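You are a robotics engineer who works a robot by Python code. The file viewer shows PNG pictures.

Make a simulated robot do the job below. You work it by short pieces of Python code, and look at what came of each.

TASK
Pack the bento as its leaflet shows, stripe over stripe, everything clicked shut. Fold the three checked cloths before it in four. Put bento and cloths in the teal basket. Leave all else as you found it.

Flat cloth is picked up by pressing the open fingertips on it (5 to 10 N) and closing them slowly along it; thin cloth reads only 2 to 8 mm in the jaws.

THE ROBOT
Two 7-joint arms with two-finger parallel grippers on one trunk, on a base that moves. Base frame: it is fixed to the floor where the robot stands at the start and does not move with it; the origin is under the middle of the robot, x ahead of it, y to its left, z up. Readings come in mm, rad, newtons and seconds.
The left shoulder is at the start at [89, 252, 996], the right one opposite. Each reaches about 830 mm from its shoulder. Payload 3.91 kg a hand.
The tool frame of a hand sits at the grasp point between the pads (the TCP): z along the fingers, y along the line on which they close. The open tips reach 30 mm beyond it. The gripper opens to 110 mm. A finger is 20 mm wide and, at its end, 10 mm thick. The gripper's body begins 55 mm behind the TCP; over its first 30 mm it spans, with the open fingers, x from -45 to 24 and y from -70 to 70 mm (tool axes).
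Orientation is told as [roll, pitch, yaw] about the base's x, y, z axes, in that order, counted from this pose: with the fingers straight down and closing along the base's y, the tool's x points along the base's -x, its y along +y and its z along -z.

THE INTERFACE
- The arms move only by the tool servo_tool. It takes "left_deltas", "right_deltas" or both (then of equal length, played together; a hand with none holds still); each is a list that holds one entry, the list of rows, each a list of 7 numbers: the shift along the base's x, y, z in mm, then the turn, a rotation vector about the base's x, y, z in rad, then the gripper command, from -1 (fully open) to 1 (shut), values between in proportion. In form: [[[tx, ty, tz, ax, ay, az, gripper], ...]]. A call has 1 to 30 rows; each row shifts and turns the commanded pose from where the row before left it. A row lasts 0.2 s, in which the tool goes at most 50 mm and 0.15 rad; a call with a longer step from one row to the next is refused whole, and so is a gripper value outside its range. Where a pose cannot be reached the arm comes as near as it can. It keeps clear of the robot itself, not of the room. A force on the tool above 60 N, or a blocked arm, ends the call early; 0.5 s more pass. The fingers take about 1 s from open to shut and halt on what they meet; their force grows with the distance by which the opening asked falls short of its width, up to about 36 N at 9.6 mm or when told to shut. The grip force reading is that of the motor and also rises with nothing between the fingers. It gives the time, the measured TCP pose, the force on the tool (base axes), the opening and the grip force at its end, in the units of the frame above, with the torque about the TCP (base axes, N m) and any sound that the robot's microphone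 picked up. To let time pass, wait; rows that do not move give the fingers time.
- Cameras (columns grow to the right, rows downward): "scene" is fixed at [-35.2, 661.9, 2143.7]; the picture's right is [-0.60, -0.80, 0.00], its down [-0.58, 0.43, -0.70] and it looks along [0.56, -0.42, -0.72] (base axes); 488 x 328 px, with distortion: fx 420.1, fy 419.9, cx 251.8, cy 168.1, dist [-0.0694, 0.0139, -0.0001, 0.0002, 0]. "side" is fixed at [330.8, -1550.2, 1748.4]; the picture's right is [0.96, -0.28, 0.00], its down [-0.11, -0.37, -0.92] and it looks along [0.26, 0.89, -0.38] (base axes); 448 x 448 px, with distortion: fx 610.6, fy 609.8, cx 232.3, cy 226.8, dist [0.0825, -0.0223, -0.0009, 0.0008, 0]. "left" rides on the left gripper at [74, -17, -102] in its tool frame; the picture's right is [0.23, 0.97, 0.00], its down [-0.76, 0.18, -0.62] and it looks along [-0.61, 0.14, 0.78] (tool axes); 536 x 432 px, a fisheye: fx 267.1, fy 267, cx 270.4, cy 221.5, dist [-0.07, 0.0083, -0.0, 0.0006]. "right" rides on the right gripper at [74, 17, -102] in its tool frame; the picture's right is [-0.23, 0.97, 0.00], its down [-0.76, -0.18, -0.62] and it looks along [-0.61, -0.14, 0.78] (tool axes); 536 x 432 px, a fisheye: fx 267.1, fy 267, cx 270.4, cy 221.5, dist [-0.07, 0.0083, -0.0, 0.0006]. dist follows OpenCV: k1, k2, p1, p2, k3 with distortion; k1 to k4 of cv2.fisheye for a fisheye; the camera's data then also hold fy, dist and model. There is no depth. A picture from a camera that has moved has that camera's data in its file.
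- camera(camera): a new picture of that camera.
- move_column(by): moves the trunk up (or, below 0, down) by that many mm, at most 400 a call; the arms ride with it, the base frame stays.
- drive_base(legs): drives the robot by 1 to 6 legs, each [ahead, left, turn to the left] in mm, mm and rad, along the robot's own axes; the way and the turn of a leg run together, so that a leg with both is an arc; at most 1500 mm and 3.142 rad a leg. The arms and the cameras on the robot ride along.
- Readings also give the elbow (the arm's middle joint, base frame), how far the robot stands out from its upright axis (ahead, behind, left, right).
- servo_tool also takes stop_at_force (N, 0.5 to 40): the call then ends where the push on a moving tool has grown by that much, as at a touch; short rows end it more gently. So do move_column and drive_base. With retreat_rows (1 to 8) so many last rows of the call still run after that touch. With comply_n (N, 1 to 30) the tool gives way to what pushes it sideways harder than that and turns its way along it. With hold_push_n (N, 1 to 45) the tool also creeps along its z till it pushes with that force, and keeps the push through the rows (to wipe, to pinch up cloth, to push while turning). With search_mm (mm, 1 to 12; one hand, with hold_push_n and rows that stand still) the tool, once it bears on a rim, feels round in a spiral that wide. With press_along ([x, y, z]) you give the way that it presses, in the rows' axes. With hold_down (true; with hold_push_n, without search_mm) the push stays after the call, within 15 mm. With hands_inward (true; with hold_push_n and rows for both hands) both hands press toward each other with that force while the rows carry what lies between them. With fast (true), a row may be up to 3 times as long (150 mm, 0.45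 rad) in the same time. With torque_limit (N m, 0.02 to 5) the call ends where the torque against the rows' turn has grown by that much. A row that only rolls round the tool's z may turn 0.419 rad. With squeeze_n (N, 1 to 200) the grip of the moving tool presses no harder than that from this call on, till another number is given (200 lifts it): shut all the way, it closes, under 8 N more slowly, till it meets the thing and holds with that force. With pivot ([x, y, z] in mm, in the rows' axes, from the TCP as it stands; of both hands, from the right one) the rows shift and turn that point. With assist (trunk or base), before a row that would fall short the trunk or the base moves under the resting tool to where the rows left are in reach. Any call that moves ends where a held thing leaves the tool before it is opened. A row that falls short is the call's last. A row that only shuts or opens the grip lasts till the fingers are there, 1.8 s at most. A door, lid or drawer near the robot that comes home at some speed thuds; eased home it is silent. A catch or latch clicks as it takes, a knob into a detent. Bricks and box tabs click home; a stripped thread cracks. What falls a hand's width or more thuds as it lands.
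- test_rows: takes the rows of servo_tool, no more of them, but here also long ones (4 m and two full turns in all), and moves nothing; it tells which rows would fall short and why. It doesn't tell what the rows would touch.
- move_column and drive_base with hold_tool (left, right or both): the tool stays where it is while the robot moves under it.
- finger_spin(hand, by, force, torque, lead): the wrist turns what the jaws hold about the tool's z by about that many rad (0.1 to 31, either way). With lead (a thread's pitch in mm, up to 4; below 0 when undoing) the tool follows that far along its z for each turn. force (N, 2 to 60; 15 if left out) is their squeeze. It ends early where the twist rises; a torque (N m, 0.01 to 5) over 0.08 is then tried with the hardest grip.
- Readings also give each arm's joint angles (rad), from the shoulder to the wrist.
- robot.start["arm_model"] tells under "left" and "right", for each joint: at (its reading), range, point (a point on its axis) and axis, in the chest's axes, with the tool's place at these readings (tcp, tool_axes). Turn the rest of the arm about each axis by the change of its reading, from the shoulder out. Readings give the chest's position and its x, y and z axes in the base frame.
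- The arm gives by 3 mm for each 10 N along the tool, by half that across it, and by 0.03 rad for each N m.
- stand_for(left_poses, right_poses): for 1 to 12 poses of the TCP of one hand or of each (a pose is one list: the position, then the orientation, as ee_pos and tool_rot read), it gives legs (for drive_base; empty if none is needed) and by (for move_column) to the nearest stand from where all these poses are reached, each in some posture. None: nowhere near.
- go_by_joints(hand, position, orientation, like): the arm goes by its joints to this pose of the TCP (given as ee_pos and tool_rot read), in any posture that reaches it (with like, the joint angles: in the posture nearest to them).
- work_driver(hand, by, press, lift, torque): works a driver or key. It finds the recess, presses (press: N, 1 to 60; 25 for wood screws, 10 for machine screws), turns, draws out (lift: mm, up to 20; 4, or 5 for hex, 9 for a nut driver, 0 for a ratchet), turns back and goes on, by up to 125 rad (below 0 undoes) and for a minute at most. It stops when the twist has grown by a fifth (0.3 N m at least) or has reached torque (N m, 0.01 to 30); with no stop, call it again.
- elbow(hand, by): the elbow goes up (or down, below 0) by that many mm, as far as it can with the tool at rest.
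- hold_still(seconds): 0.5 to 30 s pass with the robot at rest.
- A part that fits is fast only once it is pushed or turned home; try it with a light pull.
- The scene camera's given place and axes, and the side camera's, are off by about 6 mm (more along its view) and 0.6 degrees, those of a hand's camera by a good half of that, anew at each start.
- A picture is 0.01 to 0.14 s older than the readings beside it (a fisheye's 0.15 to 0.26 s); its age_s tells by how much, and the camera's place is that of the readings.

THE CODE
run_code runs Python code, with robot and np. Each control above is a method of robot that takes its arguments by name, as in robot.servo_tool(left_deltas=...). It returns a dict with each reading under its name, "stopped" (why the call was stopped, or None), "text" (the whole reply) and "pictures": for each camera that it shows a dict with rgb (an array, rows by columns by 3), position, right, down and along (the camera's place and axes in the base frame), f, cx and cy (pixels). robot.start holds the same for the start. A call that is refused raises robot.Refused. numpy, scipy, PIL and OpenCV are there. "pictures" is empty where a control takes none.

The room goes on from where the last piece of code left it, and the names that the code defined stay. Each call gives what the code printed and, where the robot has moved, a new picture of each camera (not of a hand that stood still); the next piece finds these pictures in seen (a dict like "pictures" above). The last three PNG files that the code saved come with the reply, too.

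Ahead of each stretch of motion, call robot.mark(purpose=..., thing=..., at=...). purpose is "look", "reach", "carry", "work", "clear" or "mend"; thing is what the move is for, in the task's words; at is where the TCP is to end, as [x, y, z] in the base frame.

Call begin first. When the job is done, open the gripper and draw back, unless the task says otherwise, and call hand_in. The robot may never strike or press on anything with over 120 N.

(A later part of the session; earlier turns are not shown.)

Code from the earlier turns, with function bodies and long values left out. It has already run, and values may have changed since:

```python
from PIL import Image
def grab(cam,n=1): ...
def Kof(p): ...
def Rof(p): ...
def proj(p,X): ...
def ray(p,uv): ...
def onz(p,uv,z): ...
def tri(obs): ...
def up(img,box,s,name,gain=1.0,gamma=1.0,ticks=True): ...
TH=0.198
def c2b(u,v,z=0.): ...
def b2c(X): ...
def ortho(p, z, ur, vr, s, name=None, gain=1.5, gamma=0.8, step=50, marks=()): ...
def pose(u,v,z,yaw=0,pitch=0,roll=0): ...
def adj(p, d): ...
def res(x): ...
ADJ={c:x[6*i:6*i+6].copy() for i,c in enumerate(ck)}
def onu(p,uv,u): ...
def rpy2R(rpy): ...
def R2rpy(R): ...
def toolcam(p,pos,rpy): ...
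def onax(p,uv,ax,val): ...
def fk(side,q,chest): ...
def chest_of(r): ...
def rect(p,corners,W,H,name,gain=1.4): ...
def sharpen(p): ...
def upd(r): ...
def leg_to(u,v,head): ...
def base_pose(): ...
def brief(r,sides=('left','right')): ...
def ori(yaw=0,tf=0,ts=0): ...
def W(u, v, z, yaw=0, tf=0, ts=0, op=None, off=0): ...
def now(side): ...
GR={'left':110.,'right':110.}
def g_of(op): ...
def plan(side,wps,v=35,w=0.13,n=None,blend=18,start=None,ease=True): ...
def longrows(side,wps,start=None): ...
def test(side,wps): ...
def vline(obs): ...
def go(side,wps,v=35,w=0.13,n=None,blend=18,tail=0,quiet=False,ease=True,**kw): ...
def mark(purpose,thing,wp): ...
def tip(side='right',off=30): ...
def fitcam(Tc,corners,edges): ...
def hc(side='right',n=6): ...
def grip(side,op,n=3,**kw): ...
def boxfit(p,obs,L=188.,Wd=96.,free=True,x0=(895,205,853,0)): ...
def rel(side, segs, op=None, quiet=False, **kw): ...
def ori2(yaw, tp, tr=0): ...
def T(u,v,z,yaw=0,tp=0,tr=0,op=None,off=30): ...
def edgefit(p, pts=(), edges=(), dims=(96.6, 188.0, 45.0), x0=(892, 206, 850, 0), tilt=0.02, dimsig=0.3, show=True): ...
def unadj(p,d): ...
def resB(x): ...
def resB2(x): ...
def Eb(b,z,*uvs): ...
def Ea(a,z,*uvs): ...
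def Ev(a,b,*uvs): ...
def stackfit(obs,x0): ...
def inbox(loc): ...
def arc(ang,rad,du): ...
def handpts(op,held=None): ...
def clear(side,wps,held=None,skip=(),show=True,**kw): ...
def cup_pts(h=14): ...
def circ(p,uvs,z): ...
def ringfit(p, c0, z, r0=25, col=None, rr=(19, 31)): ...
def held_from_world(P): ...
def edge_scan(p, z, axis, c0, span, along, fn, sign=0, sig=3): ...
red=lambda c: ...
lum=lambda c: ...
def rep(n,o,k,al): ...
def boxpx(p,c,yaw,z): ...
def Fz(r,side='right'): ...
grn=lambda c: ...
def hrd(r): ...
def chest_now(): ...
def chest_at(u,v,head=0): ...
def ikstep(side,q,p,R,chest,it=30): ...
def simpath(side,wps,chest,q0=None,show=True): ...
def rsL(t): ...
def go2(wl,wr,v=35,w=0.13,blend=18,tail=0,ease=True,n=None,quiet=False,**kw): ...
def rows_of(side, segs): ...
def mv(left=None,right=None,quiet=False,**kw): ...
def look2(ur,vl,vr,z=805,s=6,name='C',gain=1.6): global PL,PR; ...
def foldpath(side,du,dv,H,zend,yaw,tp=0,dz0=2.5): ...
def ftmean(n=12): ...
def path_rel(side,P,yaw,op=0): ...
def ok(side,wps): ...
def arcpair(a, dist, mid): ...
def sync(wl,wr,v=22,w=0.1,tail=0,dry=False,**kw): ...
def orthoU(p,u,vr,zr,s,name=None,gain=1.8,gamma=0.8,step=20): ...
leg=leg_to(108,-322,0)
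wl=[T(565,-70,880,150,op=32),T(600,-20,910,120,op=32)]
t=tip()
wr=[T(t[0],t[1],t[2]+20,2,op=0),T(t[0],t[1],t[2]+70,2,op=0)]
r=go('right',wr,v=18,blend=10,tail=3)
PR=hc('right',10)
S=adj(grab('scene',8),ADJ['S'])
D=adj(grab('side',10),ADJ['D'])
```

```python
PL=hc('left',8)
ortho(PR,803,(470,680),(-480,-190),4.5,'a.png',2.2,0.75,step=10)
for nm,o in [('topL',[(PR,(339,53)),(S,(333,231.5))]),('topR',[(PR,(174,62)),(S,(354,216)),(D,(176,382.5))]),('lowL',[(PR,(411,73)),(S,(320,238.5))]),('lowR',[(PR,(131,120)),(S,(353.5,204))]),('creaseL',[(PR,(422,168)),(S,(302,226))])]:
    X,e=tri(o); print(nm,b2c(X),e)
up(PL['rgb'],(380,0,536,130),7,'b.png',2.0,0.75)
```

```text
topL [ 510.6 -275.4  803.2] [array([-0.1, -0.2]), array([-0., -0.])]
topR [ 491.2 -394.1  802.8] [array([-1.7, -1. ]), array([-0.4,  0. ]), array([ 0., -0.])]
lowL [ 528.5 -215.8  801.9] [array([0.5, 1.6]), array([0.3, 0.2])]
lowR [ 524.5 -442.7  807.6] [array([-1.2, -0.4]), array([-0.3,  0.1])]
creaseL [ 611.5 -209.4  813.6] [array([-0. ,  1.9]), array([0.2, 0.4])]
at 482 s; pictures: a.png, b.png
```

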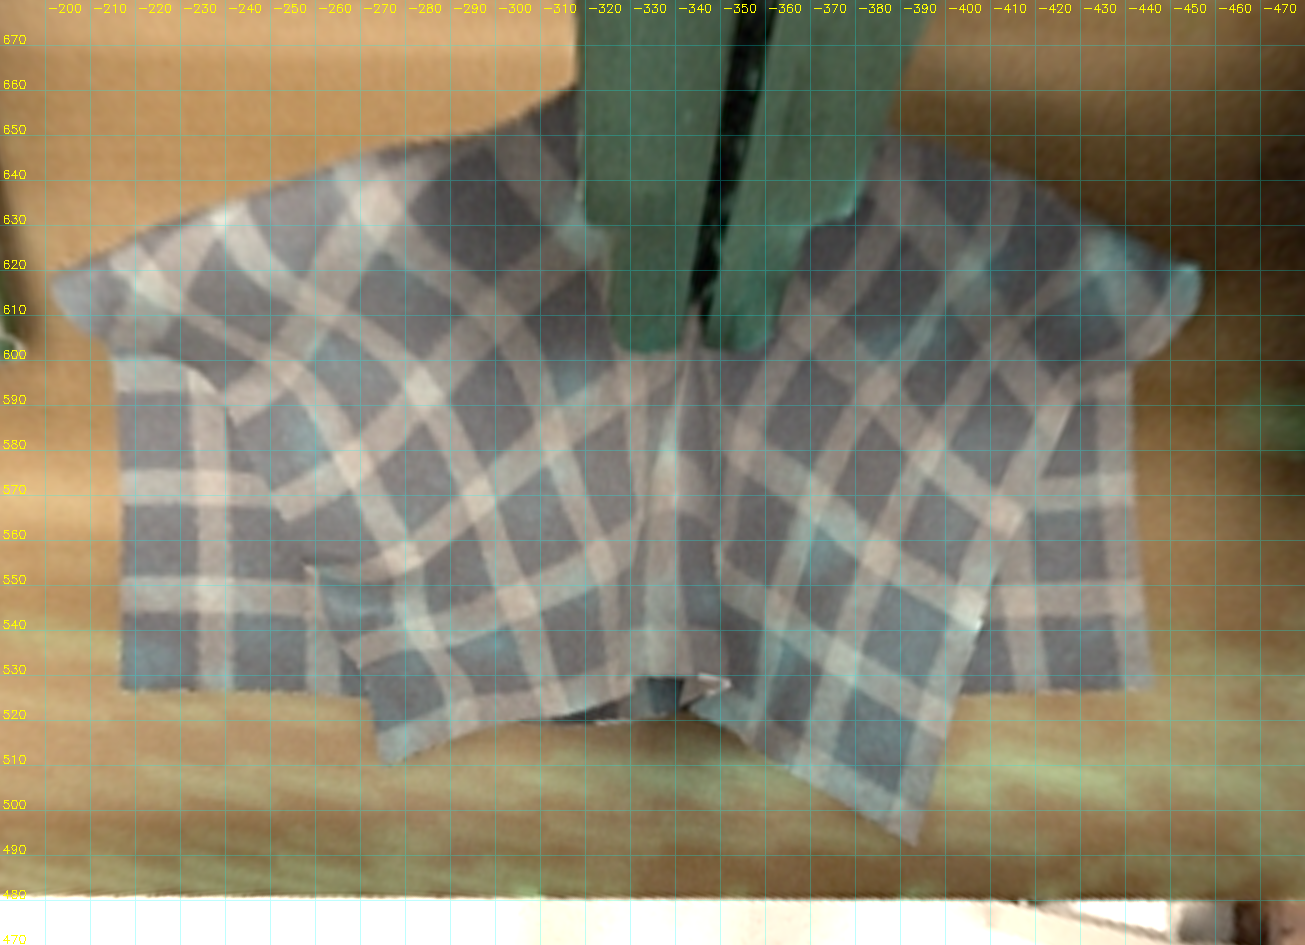

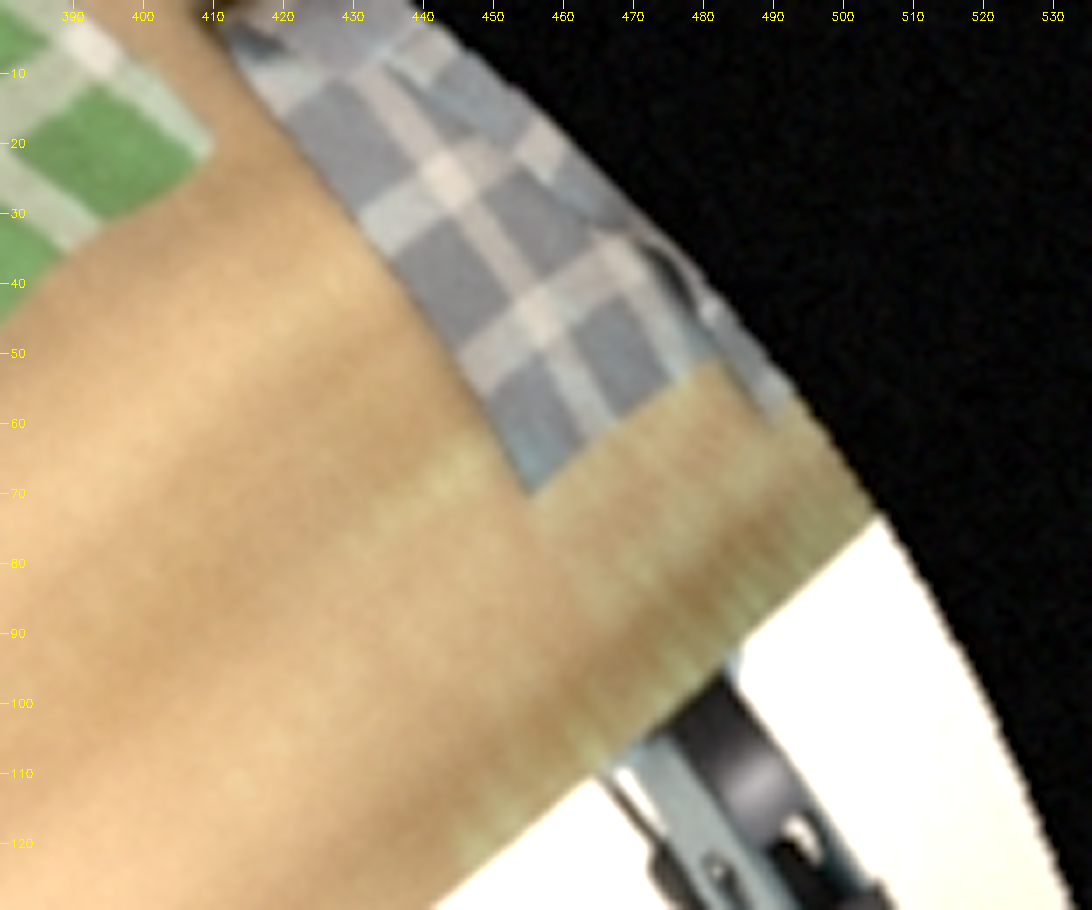

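```python
mark('mend','grey checked cloth',T(578,-336,805,2))
r=go('right',[T(580,-335.5,830,2,op=0),T(582,-335.5,806,2,op=0)],v=14,blend=5)
GR['right']=3
r=mv(right=[(0,0,-2,1,8),(0,0,0,6,70),(0,0,15,1,70),(-8,0,30,2,50),(0,0,0,2,50)])
PR=hc('right',8); ortho(PR,803,(470,680),(-480,-190),4.5,'a.png',2.2,0.75,step=10)
S=adj(grab('scene',8),ADJ['S']); up(S['rgb'],(290,165,370,245),12,'c.png',1.5,0.8)
D=adj(grab('side',10),ADJ['D']); up(D['rgb'],(160,320,240,400),12,'b.png',2.2,0.75)
```

```text
t 484.0 stopped: None
  right uvz [ 582.5 -335.3  835.9] rpy_c [0.3 0.  1.8] F_uvz [-0.2 -0.3 -0.1] T [0.0, -0.04, 0.0] open 1.8 gf 35.8 q [2.49, 0.25, -1.82, 1.75, 1.82, -1.35, 1.4] elb [ 512.9 -631.2 1086. ]
  | right joints allow a turn about the tool's z of: [1.92, -4.363] | stops so far: 1
t 486.6 None []
   right tip [ 574.  -335.8  849. ] F [ 0.2  0.1 -0.5] T [-0.01, 0.03, 0.01] open 49.9 gf 0.1
at 487 s; pictures: scene, right, side, a.png, c.png, b.png
```

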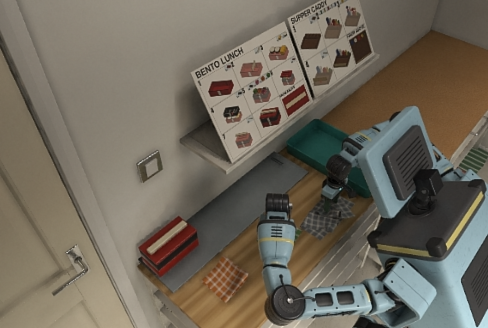

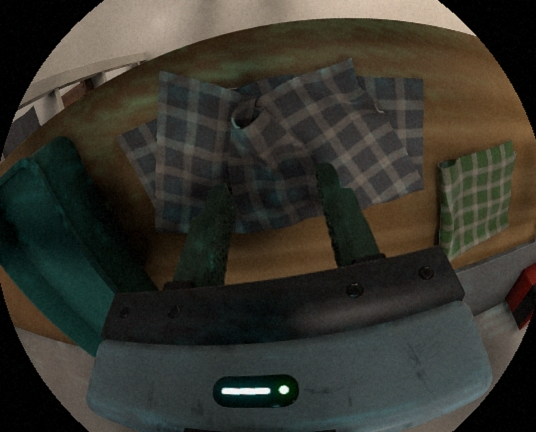

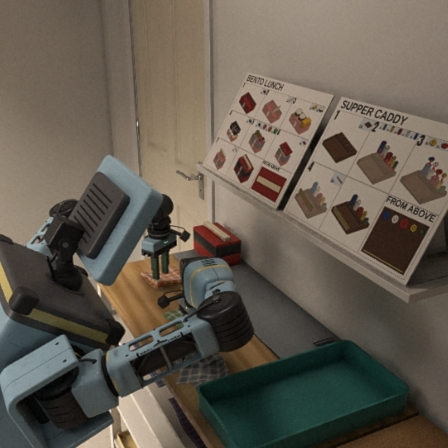

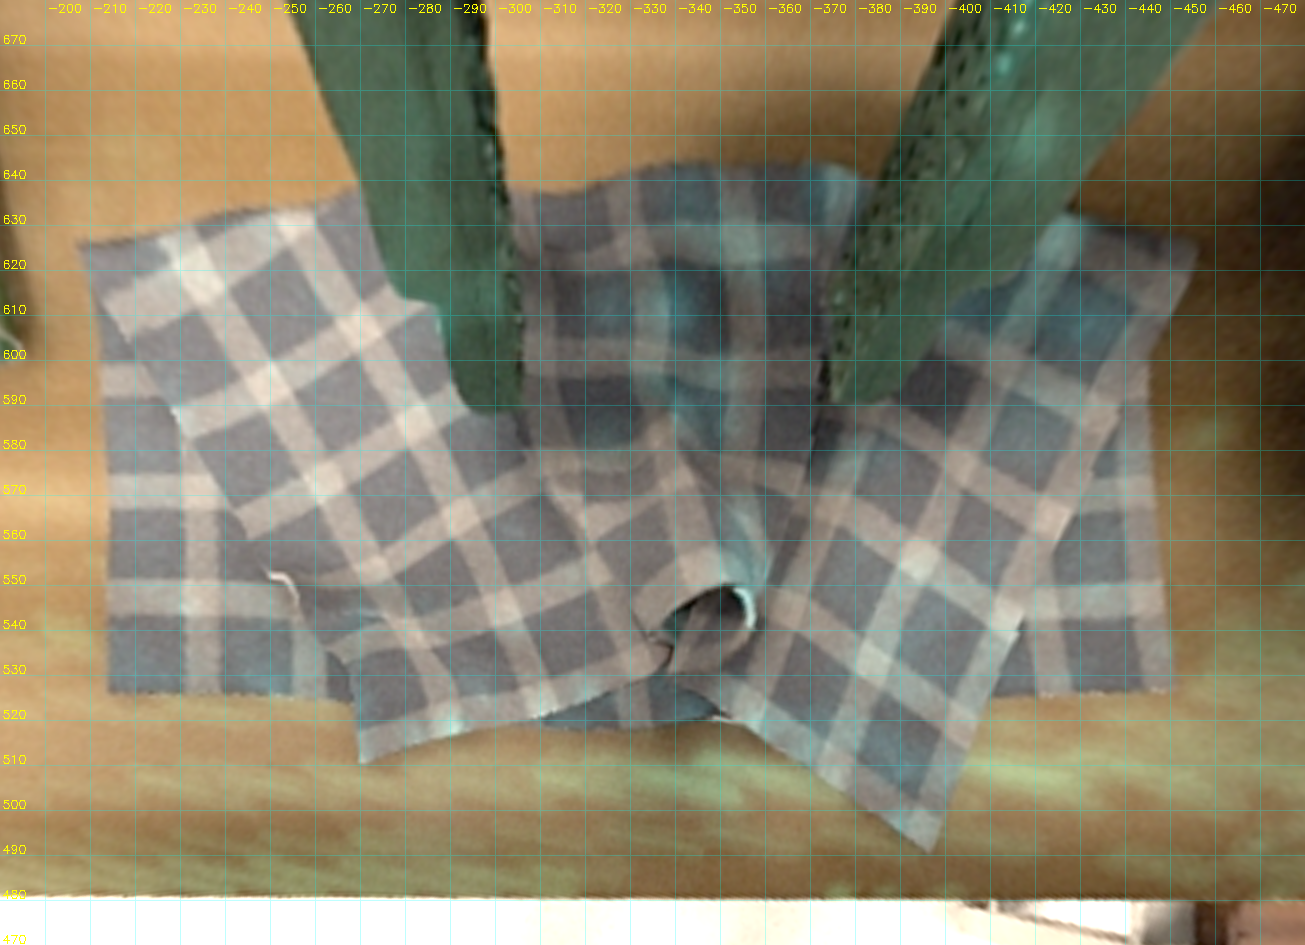

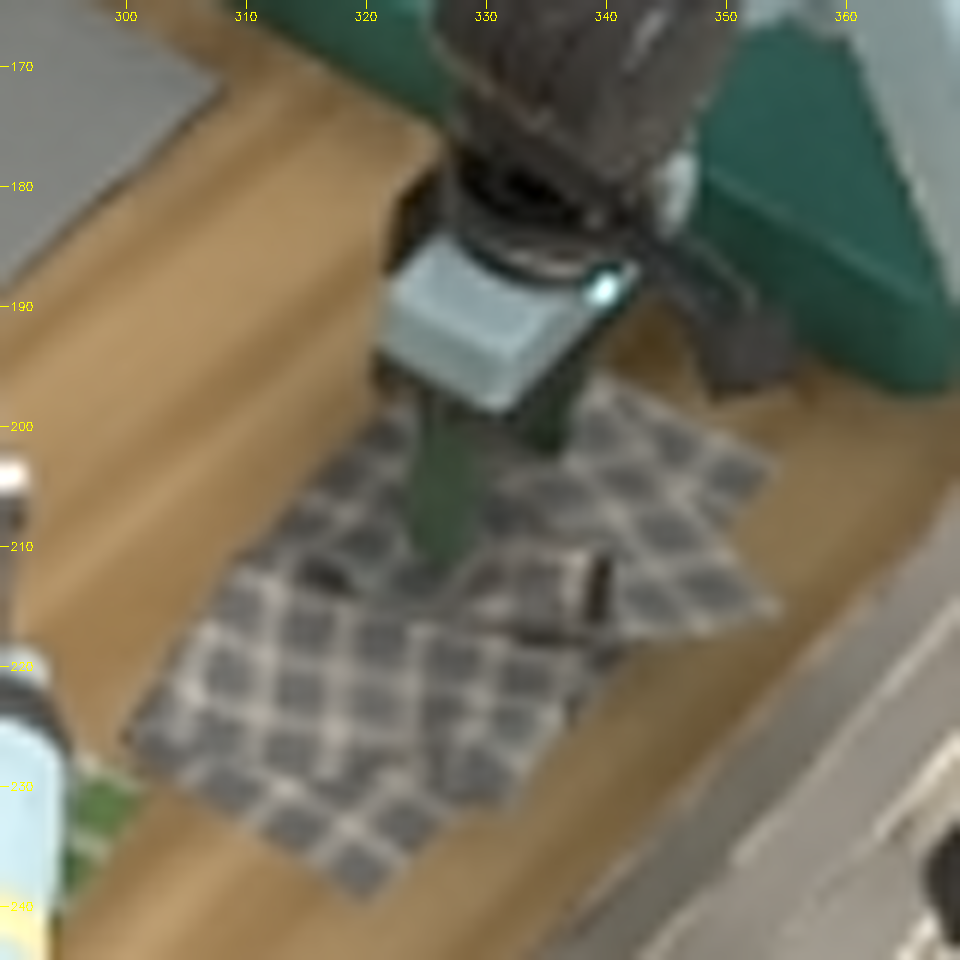

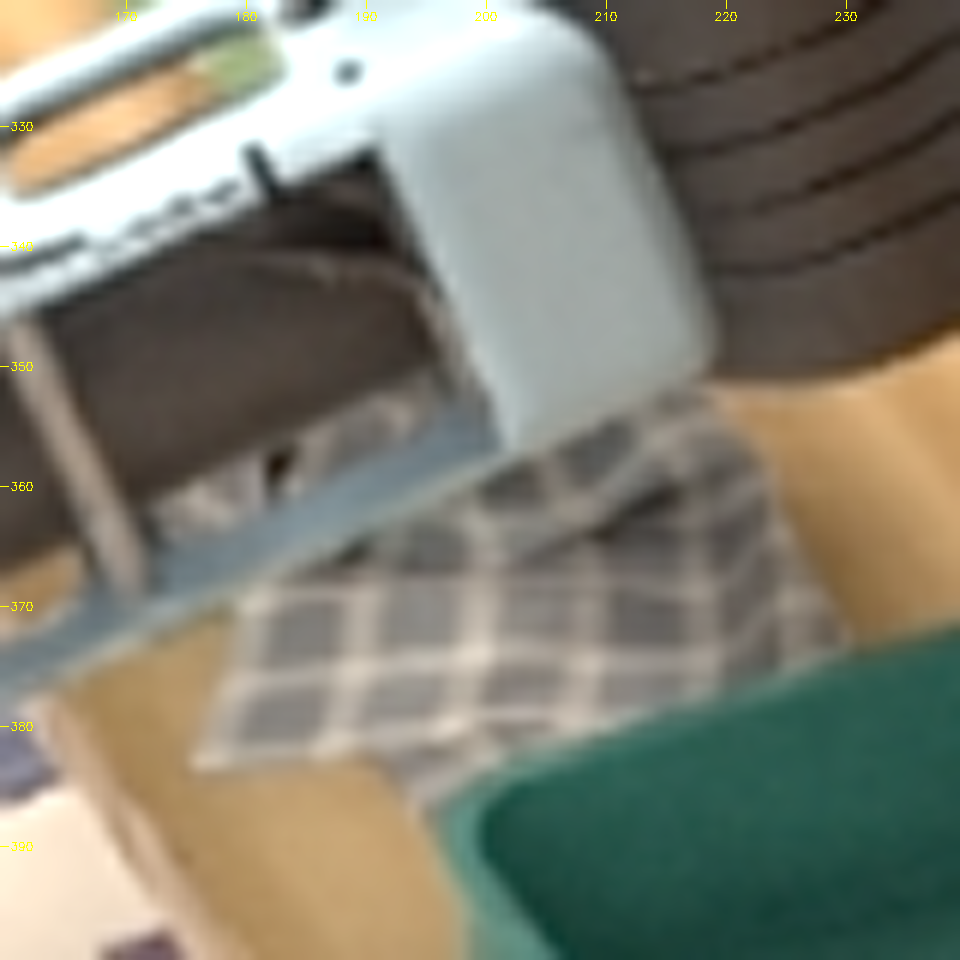

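```python
wr=[T(548,-410,845,2,op=10),T(539,-439,818,2,op=0)]
wl=[T(540,-200,870,175,op=10),T(521,-279,823,192,op=0)]
t=robot.test_rows(left_deltas=[longrows('left',wl)],right_deltas=[longrows('right',wr)])['text']; print(t)
if 'every row' in t:
    mark('mend','grey checked cloth',wl[-1])
    r=sync(wl,wr,v=28,w=0.13,tail=2)
    PL=hc('left',6); PR=hc('right',6)
    a=ortho(PL,807,(480,620),(-330,-190),5,None,2.2,0.75,step=10,marks=[tip('left')[:2]]); b=ortho(PR,802,(480,620),(-480,-340),5,None,2.2,0.75,step=10,marks=[tip()[:2]])
    Image.fromarray(np.hstack([a,b])).save('a.png')
```

```text
every row is in reach
rows 12 tip distance 161.0 322.0
t 489.4 stopped: None
  left uvz [ 521.3 -278.9  852.7] rpy_c [  -0.3    0.  -167.9] F_uvz [-0.1  0.3 -0.2] T [-0.05, -0.02, 0.0] open 0.0 gf 25.6 q [2.44, 0.39, -1.69, 2.04, -1.37, 1.46, 1.83] elb [ 508.3   26.3 1074.1]
  right uvz [ 539.4 -438.6  847.7] rpy_c [0.2 0.1 2.1] F_uvz [-0.  -0.1 -0.2] T [-0.0, -0.01, 0.01] open 0.0 gf 28.0 q [2.54, 0.58, -1.83, 2.09, 1.79, -1.37, 1.41] elb [ 473.3 -735.6 1091. ]
  | left joints allow a turn about the tool's z of: [4.712, -1.396] | right joints allow a turn about the tool's z of: [1.745, -4.363] | stops so far: 1
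  tips [ 521.3 -278.7  822.7] [ 539.3 -438.4  817.7]
at 489 s; pictures: scene, right, left, side, a.png
```

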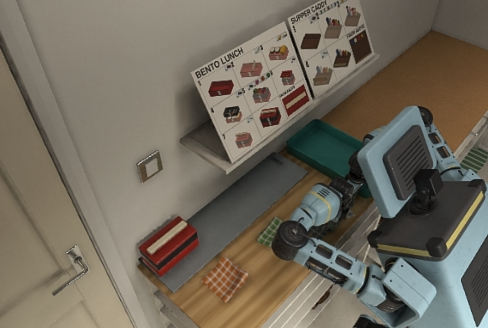

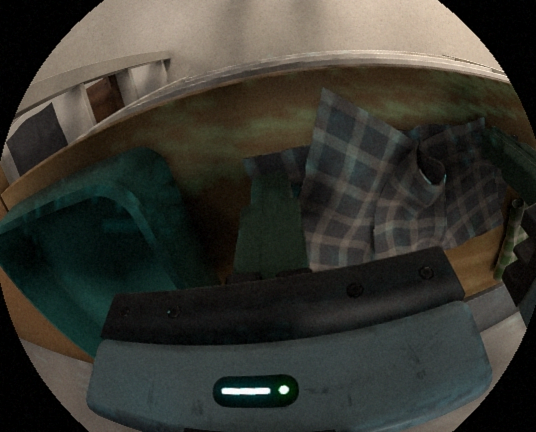

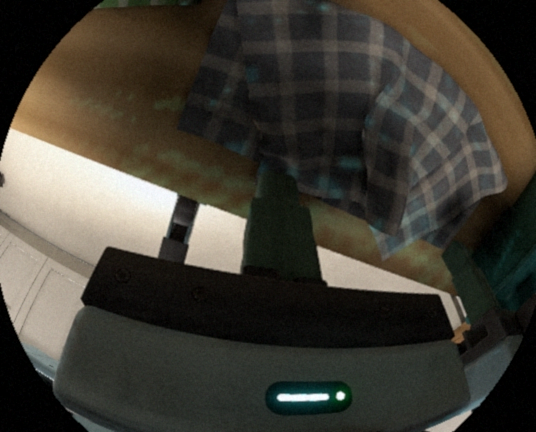

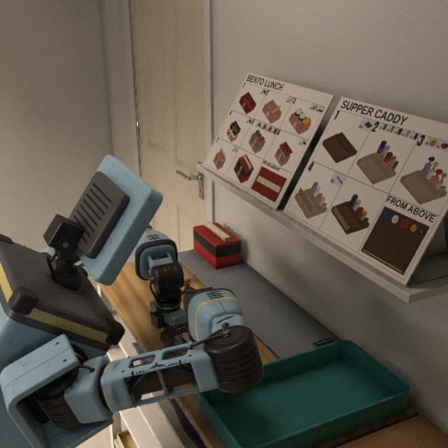

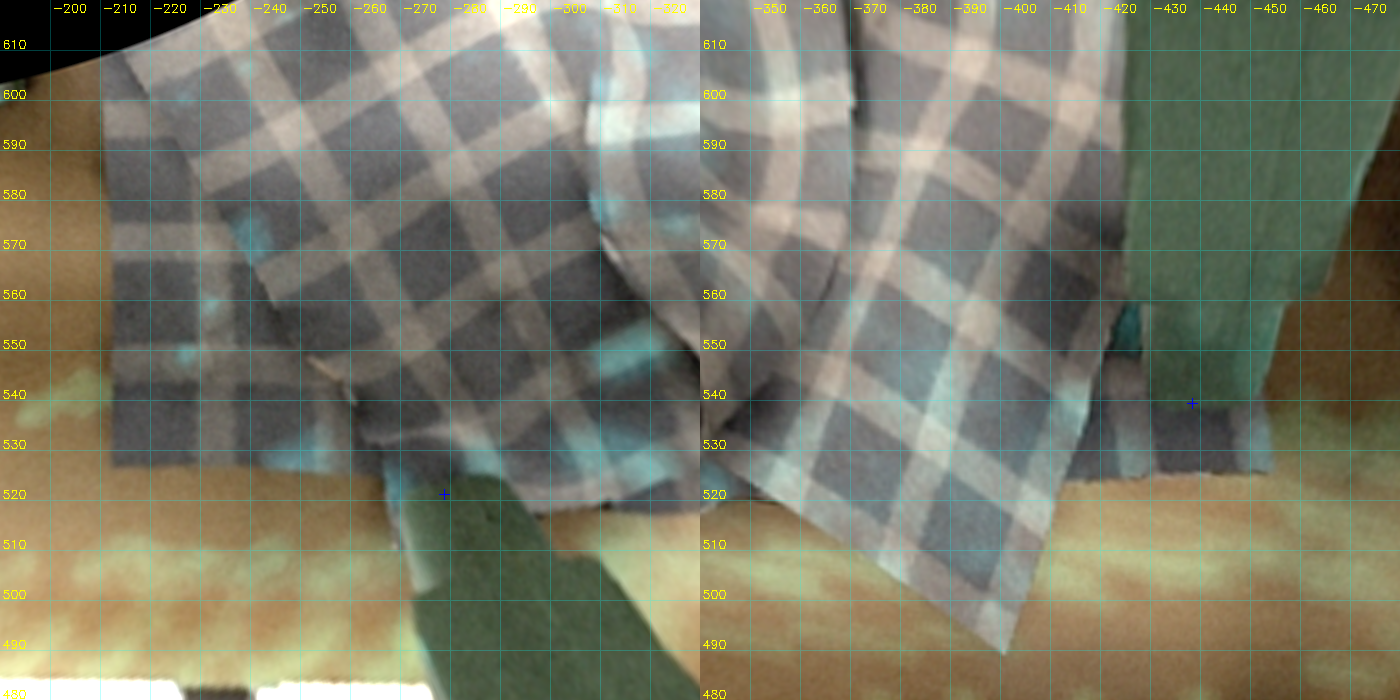

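```python
mark('mend','grey checked cloth',T(536,-223,806,180))
r=mv([(0,0,-11,1,0),(0,0,-8,4,0)],[(0,0,-11,1,0),(0,0,-9,4,0)],stop_at_force=3)
r=mv([(0,0,0,3,0),(5,28,0,4,0,(0,0,-6)),(10,28,0,4,0,(0,0,-6)),(0,0,0,2,0)],[(0,0,0,13,0)],hold_push_n=4)
PL=hc('left',6); PR=hc('right',6)
a=ortho(PL,807,(480,640),(-340,-190),4.6,None,2.2,0.75,step=10,marks=[tip('left')[:2]]); b=ortho(PR,802,(480,640),(-480,-330),4.6,None,2.2,0.75,step=10,marks=[tip()[:2]])
Image.fromarray(np.hstack([a,b])).save('a.png')
```

```text
t 491.4 stopped in row 5 (left hand): the force on the tool changed by as much as was asked; the commanded pose now lies on the row's line, as far along as the tool got []
   left tip [ 521.  -278.4  806.5] F [ 0.1 -0.   1.6] T [0.0, -0.04, 0.01] open 0.0 gf 25.2
   right tip [ 539.6 -438.7  800.1] F [ 0.5 -0.1  0.9] T [-0.04, 0.02, -0.01] open 0.0 gf 28.2
t 494.2 None []
   left tip [ 535.5 -223.3  806. ] F [-0.5 -1.9  4.2] T [-0.05, 0.01, -0.01] open 0.0 gf 26.1
   right tip [ 539.5 -438.6  799.8] F [ 0.8 -0.2  5. ] T [0.0, 0.01, -0.01] open 0.0 gf 28.0
at 494 s; pictures: scene, right, left, side, a.png
```

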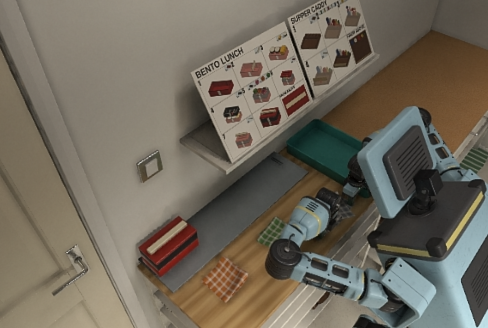

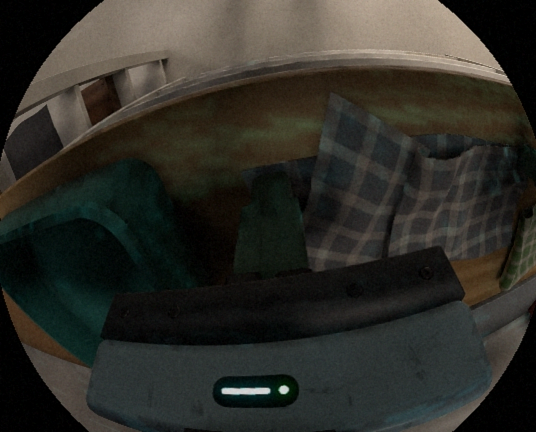

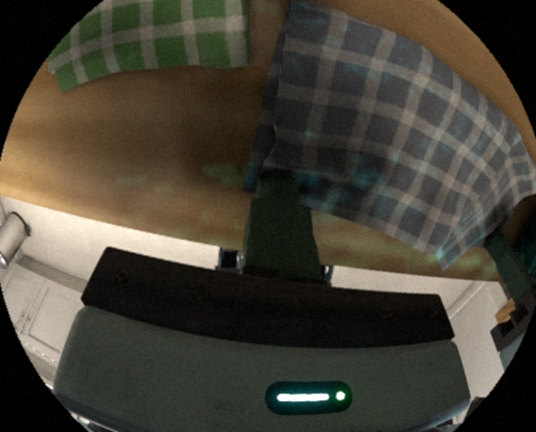

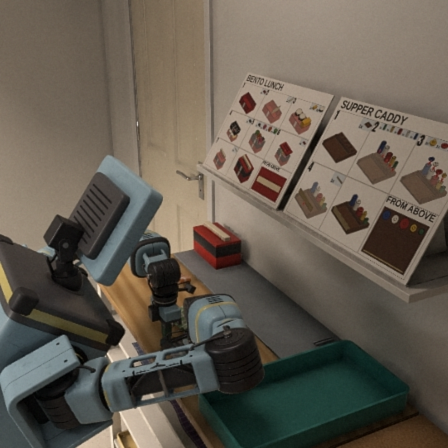

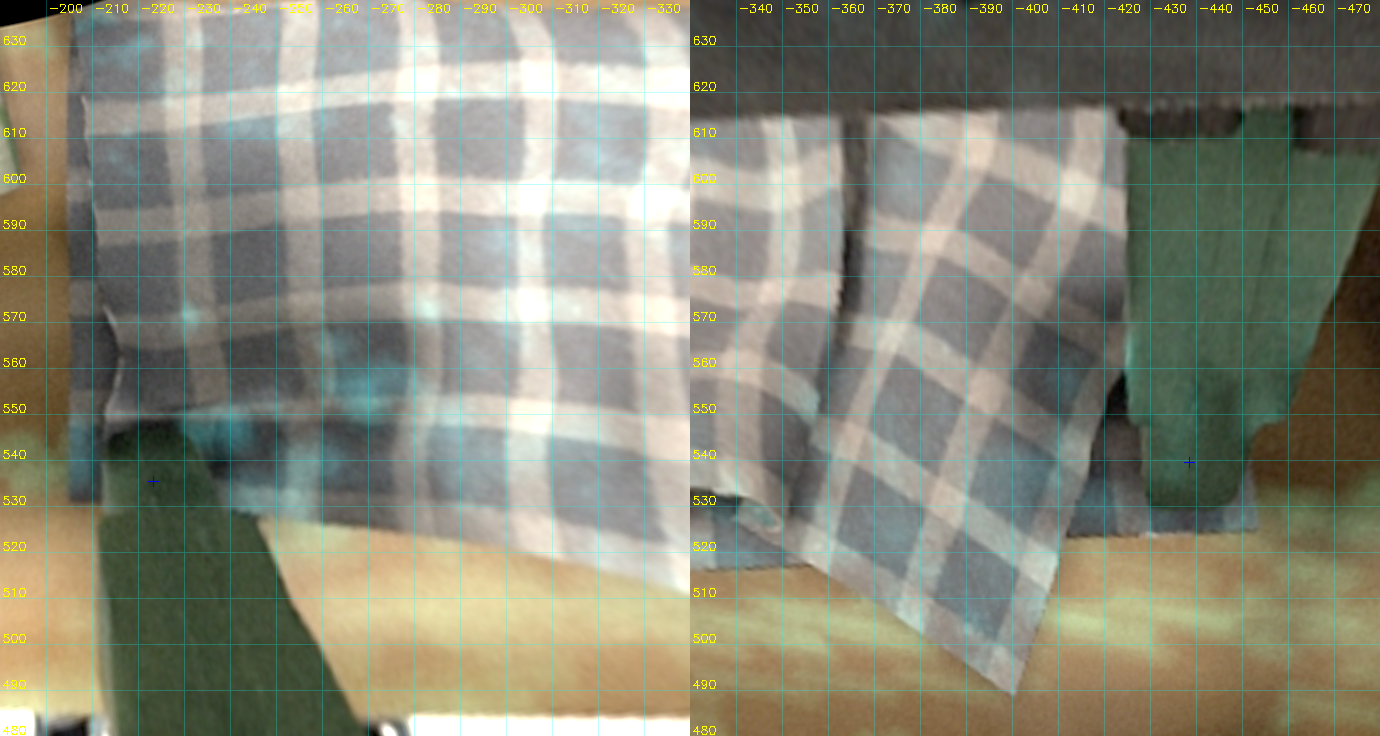

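```python
mark('mend','grey checked cloth',T(535,-445,801,0))
r=go('right',[T(536,-436,822,0,op=0),T(512,-404,822,-16,op=0),T(504,-396,808,-22,op=0)],v=20,w=0.13,blend=8,quiet=True)
r=mv(right=[(0,0,-11,5,0)],stop_at_force=3)
r=mv([(0,0,0,3,0),(0,4,0,8,0),(0,0,0,2,0)],[(0,0,0,3,0),(17,-22,0,4,0,(0,0,11)),(14,-27,0,4,0,(0,0,11)),(0,0,0,2,0)],hold_push_n=4)
PL=hc('left',6); PR=hc('right',6)
a=ortho(PL,807,(480,640),(-340,-190),4.6,None,2.2,0.75,step=10,marks=[tip('left')[:2]]); b=ortho(PR,802,(480,640),(-480,-330),4.6,None,2.2,0.75,step=10,marks=[tip()[:2]])
Image.fromarray(np.hstack([a,b])).save('a.png')
```

```text
t 497.4 stopped in row 5 (right hand): the force on the tool changed by as much as was asked; the commanded pose now lies on the row's line, as far along as the tool got []
   right tip [ 503.3 -395.8  800.2] F [ 0.1 -0.1  1. ] T [0.01, -0.04, -0.01] open 0.0 gf 28.1
t 500.2 None []
   left tip [ 535.1 -219.6  806.2] F [ 0.1 -1.6  4.5] T [-0.04, -0.05, 0.0] open 0.0 gf 26.2
   right tip [ 534.6 -444.2  799.8] F [-0.2  2.2  3.6] T [0.04, 0.07, 0.03] open 0.0 gf 28.1
at 500 s; pictures: scene, right, left, side, a.png
```

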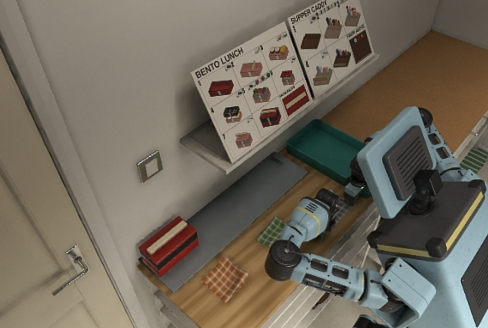

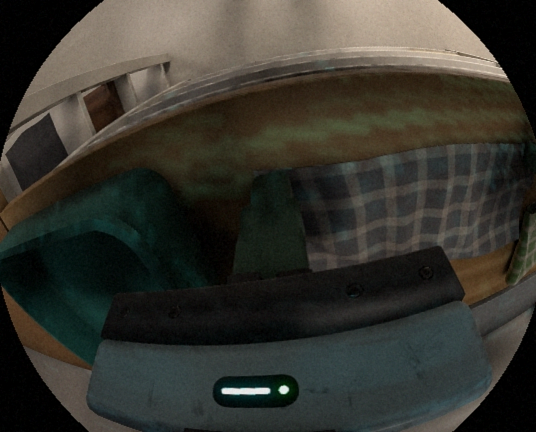

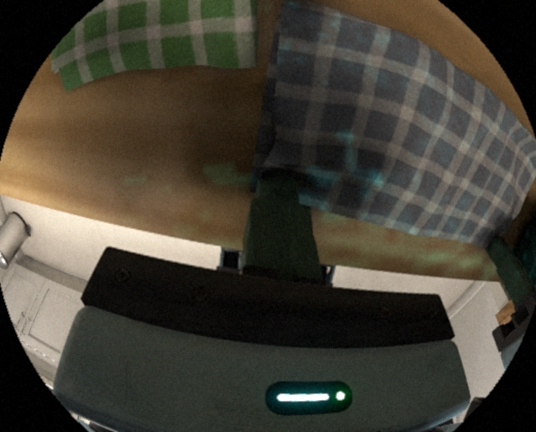

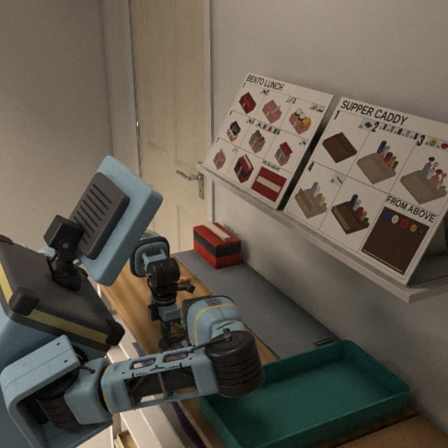

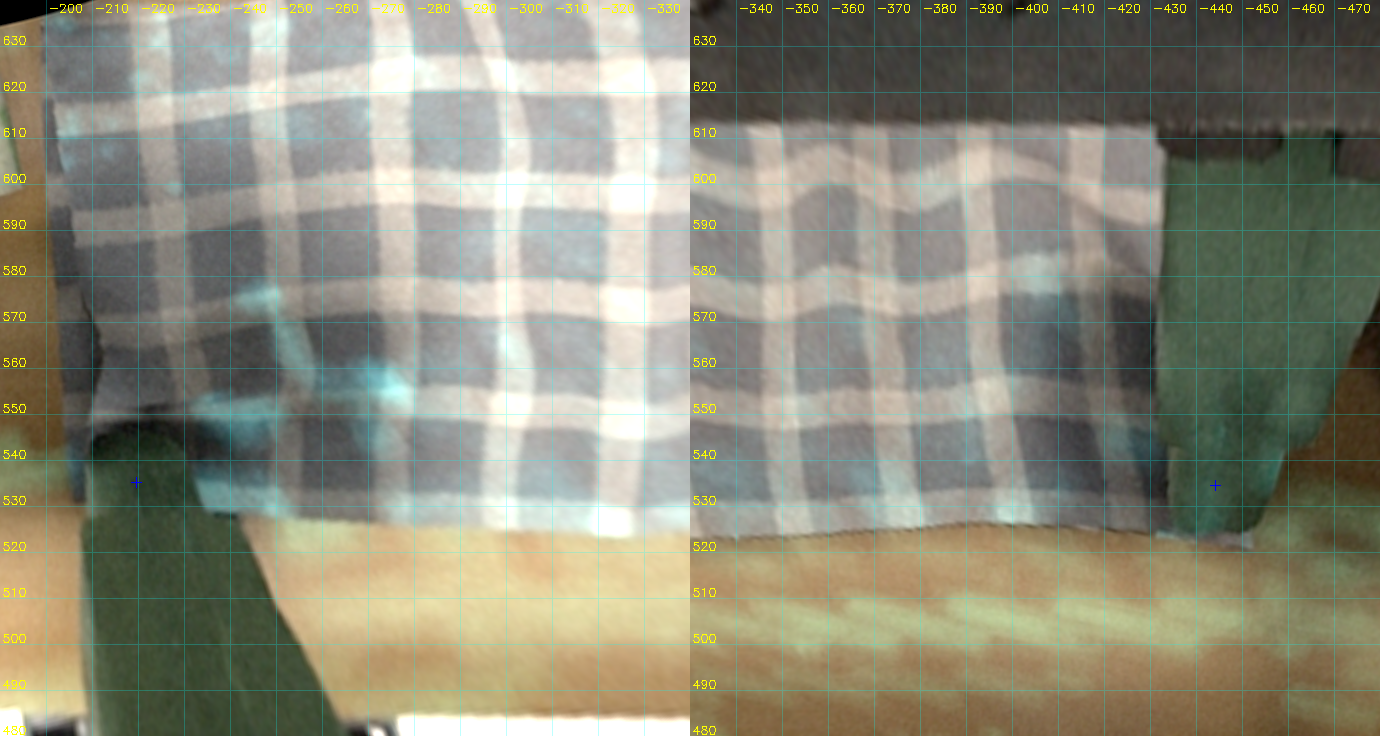

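```python
mark('reach','grey checked cloth',T(560,-430,826,0))
wl=[T(535,-219,830,180,op=0),T(570,-90,880,150,op=20),T(600,-20,910,120,op=30)]
wr=[T(535,-444,815,0,op=0),T(550,-436,828,0,op=25),T(560,-429,828,0,op=40)]
r=sync(wl,wr,v=30,w=0.13,tail=2)
PR=hc('right',8); ortho(PR,802,(500,670),(-480,-180),4.5,'a.png',2.2,0.75,step=10,marks=[tip()[:2]]);
S=adj(grab('scene',8),ADJ['S']); up(S['rgb'],(290,165,370,245),12,'c.png',1.5,0.8)
```

```text
rows 11 tip distance 225.0 419.0
t 502.9 stopped: None
  left uvz [600.8 -19.1 938.2] rpy_c [ -0.3  -0.2 120.1] F_uvz [-0.  -0.5 -0.3] T [0.08, 0.0, 0.0] open 29.6 gf 0.1 q [2.49, 1.02, -1.54, 1.88, -1.34, 1.79, -0.15] elb [ 391.1  194.9 1056.1]
  right uvz [ 560.8 -429.5  856.6] rpy_c [-0.2  0.3 -0.1] F_uvz [ 0.4  0.2 -1.2] T [-0.03, 0.05, 0.0] open 38.5 gf 0.1 q [2.54, 0.54, -1.81, 2.0, 1.82, -1.4, 1.4] elb [ 480.  -723.6 1090.8]
  | left joints allow a turn about the tool's z of: [2.793, -3.142] | right joints allow a turn about the tool's z of: [1.745, -4.363] | stops so far: 1
  tips [600.9 -18.9 908.2] [ 560.6 -429.6  826.6]
at 503 s; pictures: scene, right, left, side, a.png, c.png
```

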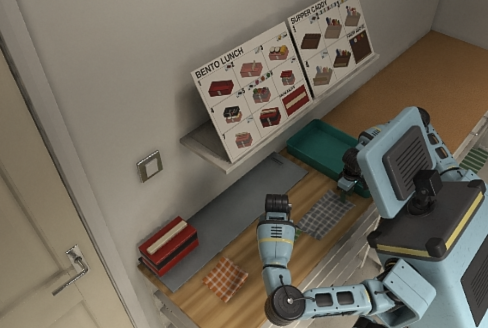

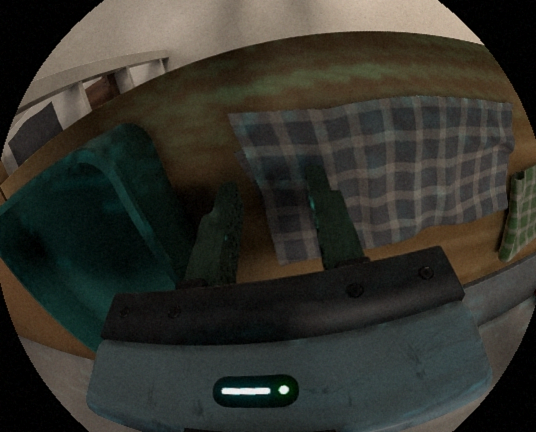

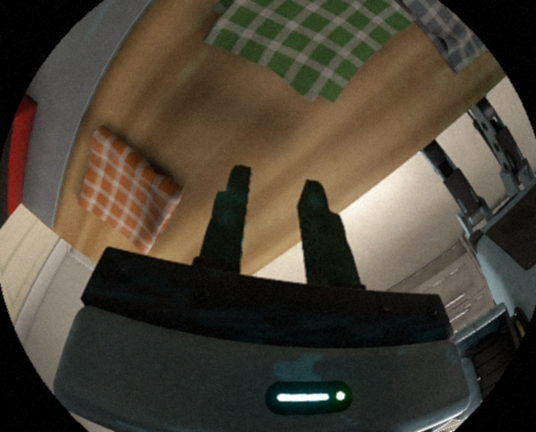

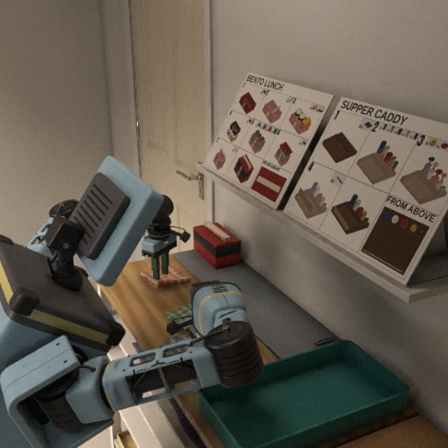

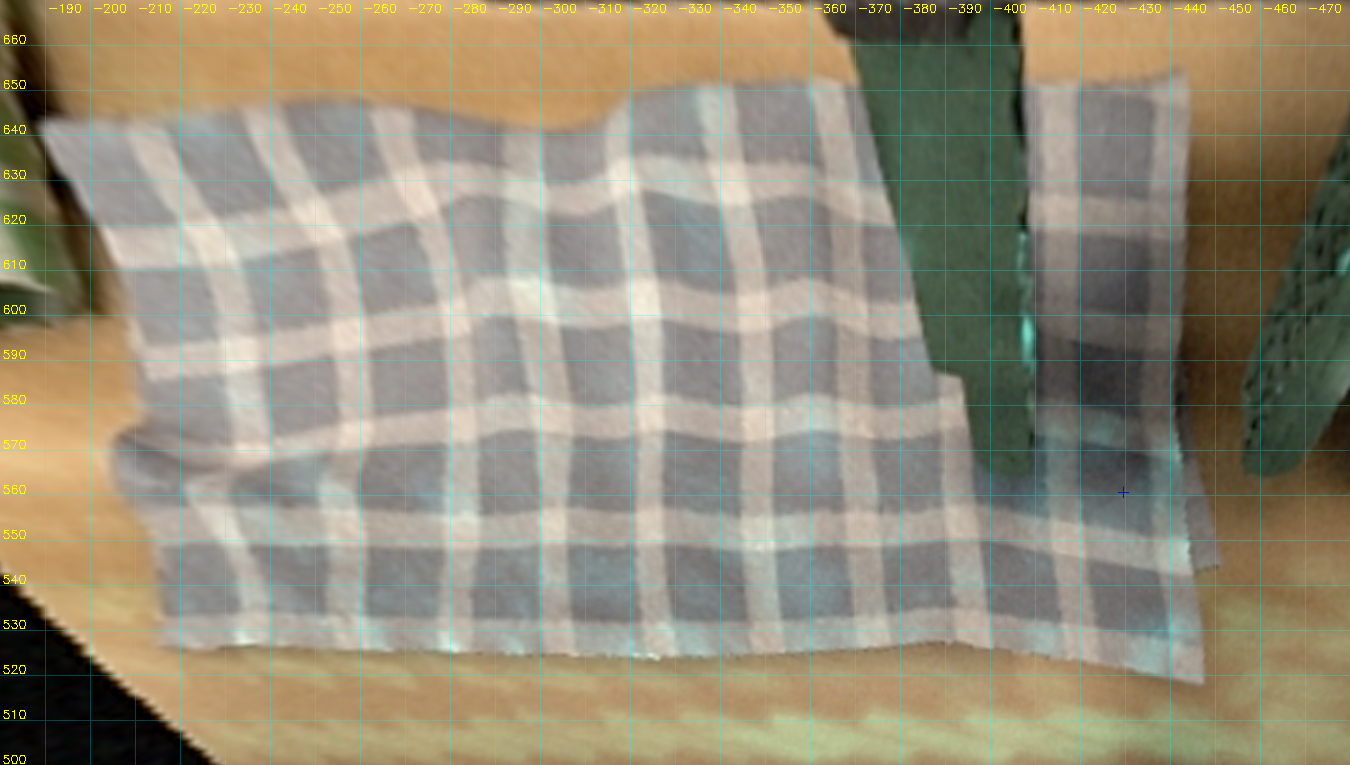

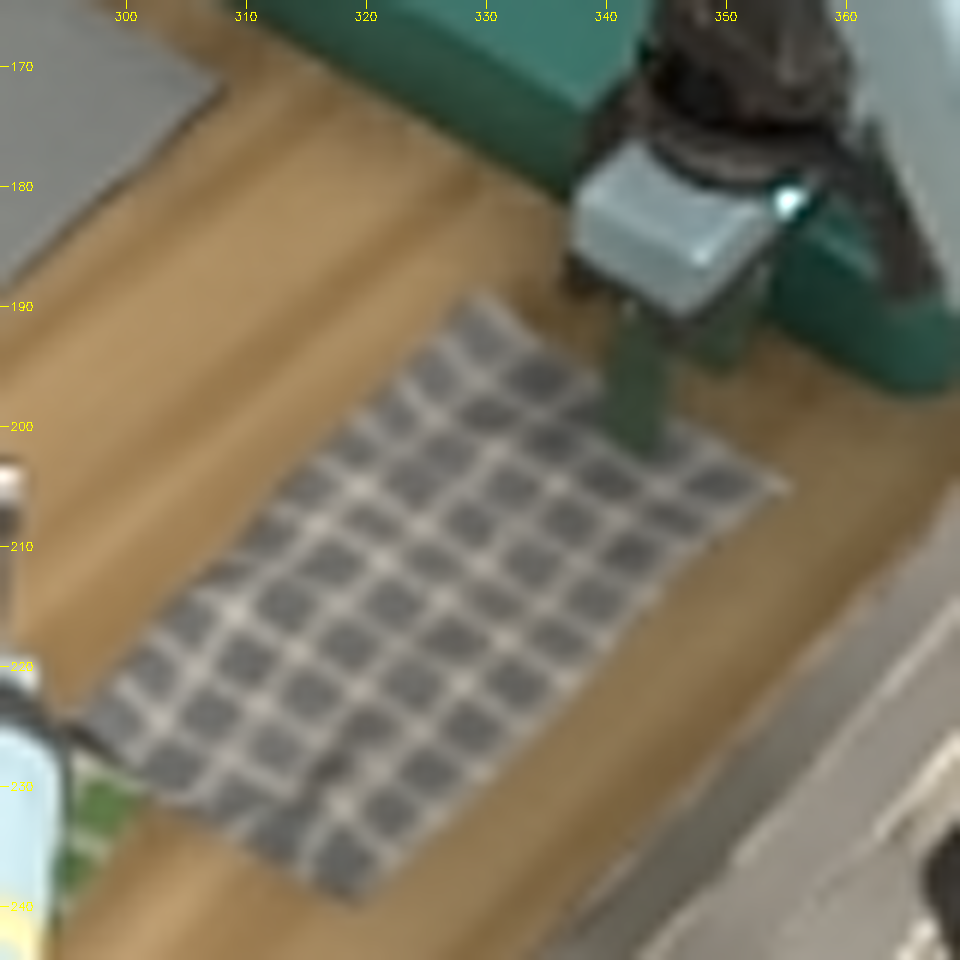

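```python
mark('reach','grey checked cloth',T(558,-421,801,0))
GR['right']=40
r=mv(right=[(-2,8.5,-18,2,None),(0,0,-12,5,None)],stop_at_force=3)
if r['stopped'] and tip()[2]<808:
    mark('work','grey checked cloth',T(558,-403,801,0))
    r=mv(right=[(0,0,0,3,None),(0,17,0,10,0),(0,0,0,2,0)],hold_push_n=9)
    PR=hc('right',10); up(PR['rgb'],(190,70,400,260),5.5,'a.png',3.0,0.7)
    S=adj(grab('scene',8),ADJ['S']); up(S['rgb'],(290,165,370,245),12,'c.png',1.5,0.8)
```

```text
t 505.3 stopped in row 7 (right hand): the force on the tool changed by as much as was asked; the commanded pose now lies on the row's line, as far along as the tool got []
   right tip [ 558.3 -421.3  801.4] F [ 0.2 -0.1  0.9] T [-0.01, 0.0, 0.01] open 38.5 gf 0.1
t 508.4 None []
   right tip [ 559.2 -405.3  800.7] F [-0.7 -3.4 10.2] T [-0.11, 0.04, -0.01] open 4.9 gf 5.8
at 508 s; pictures: scene, right, side, a.png, c.png
```

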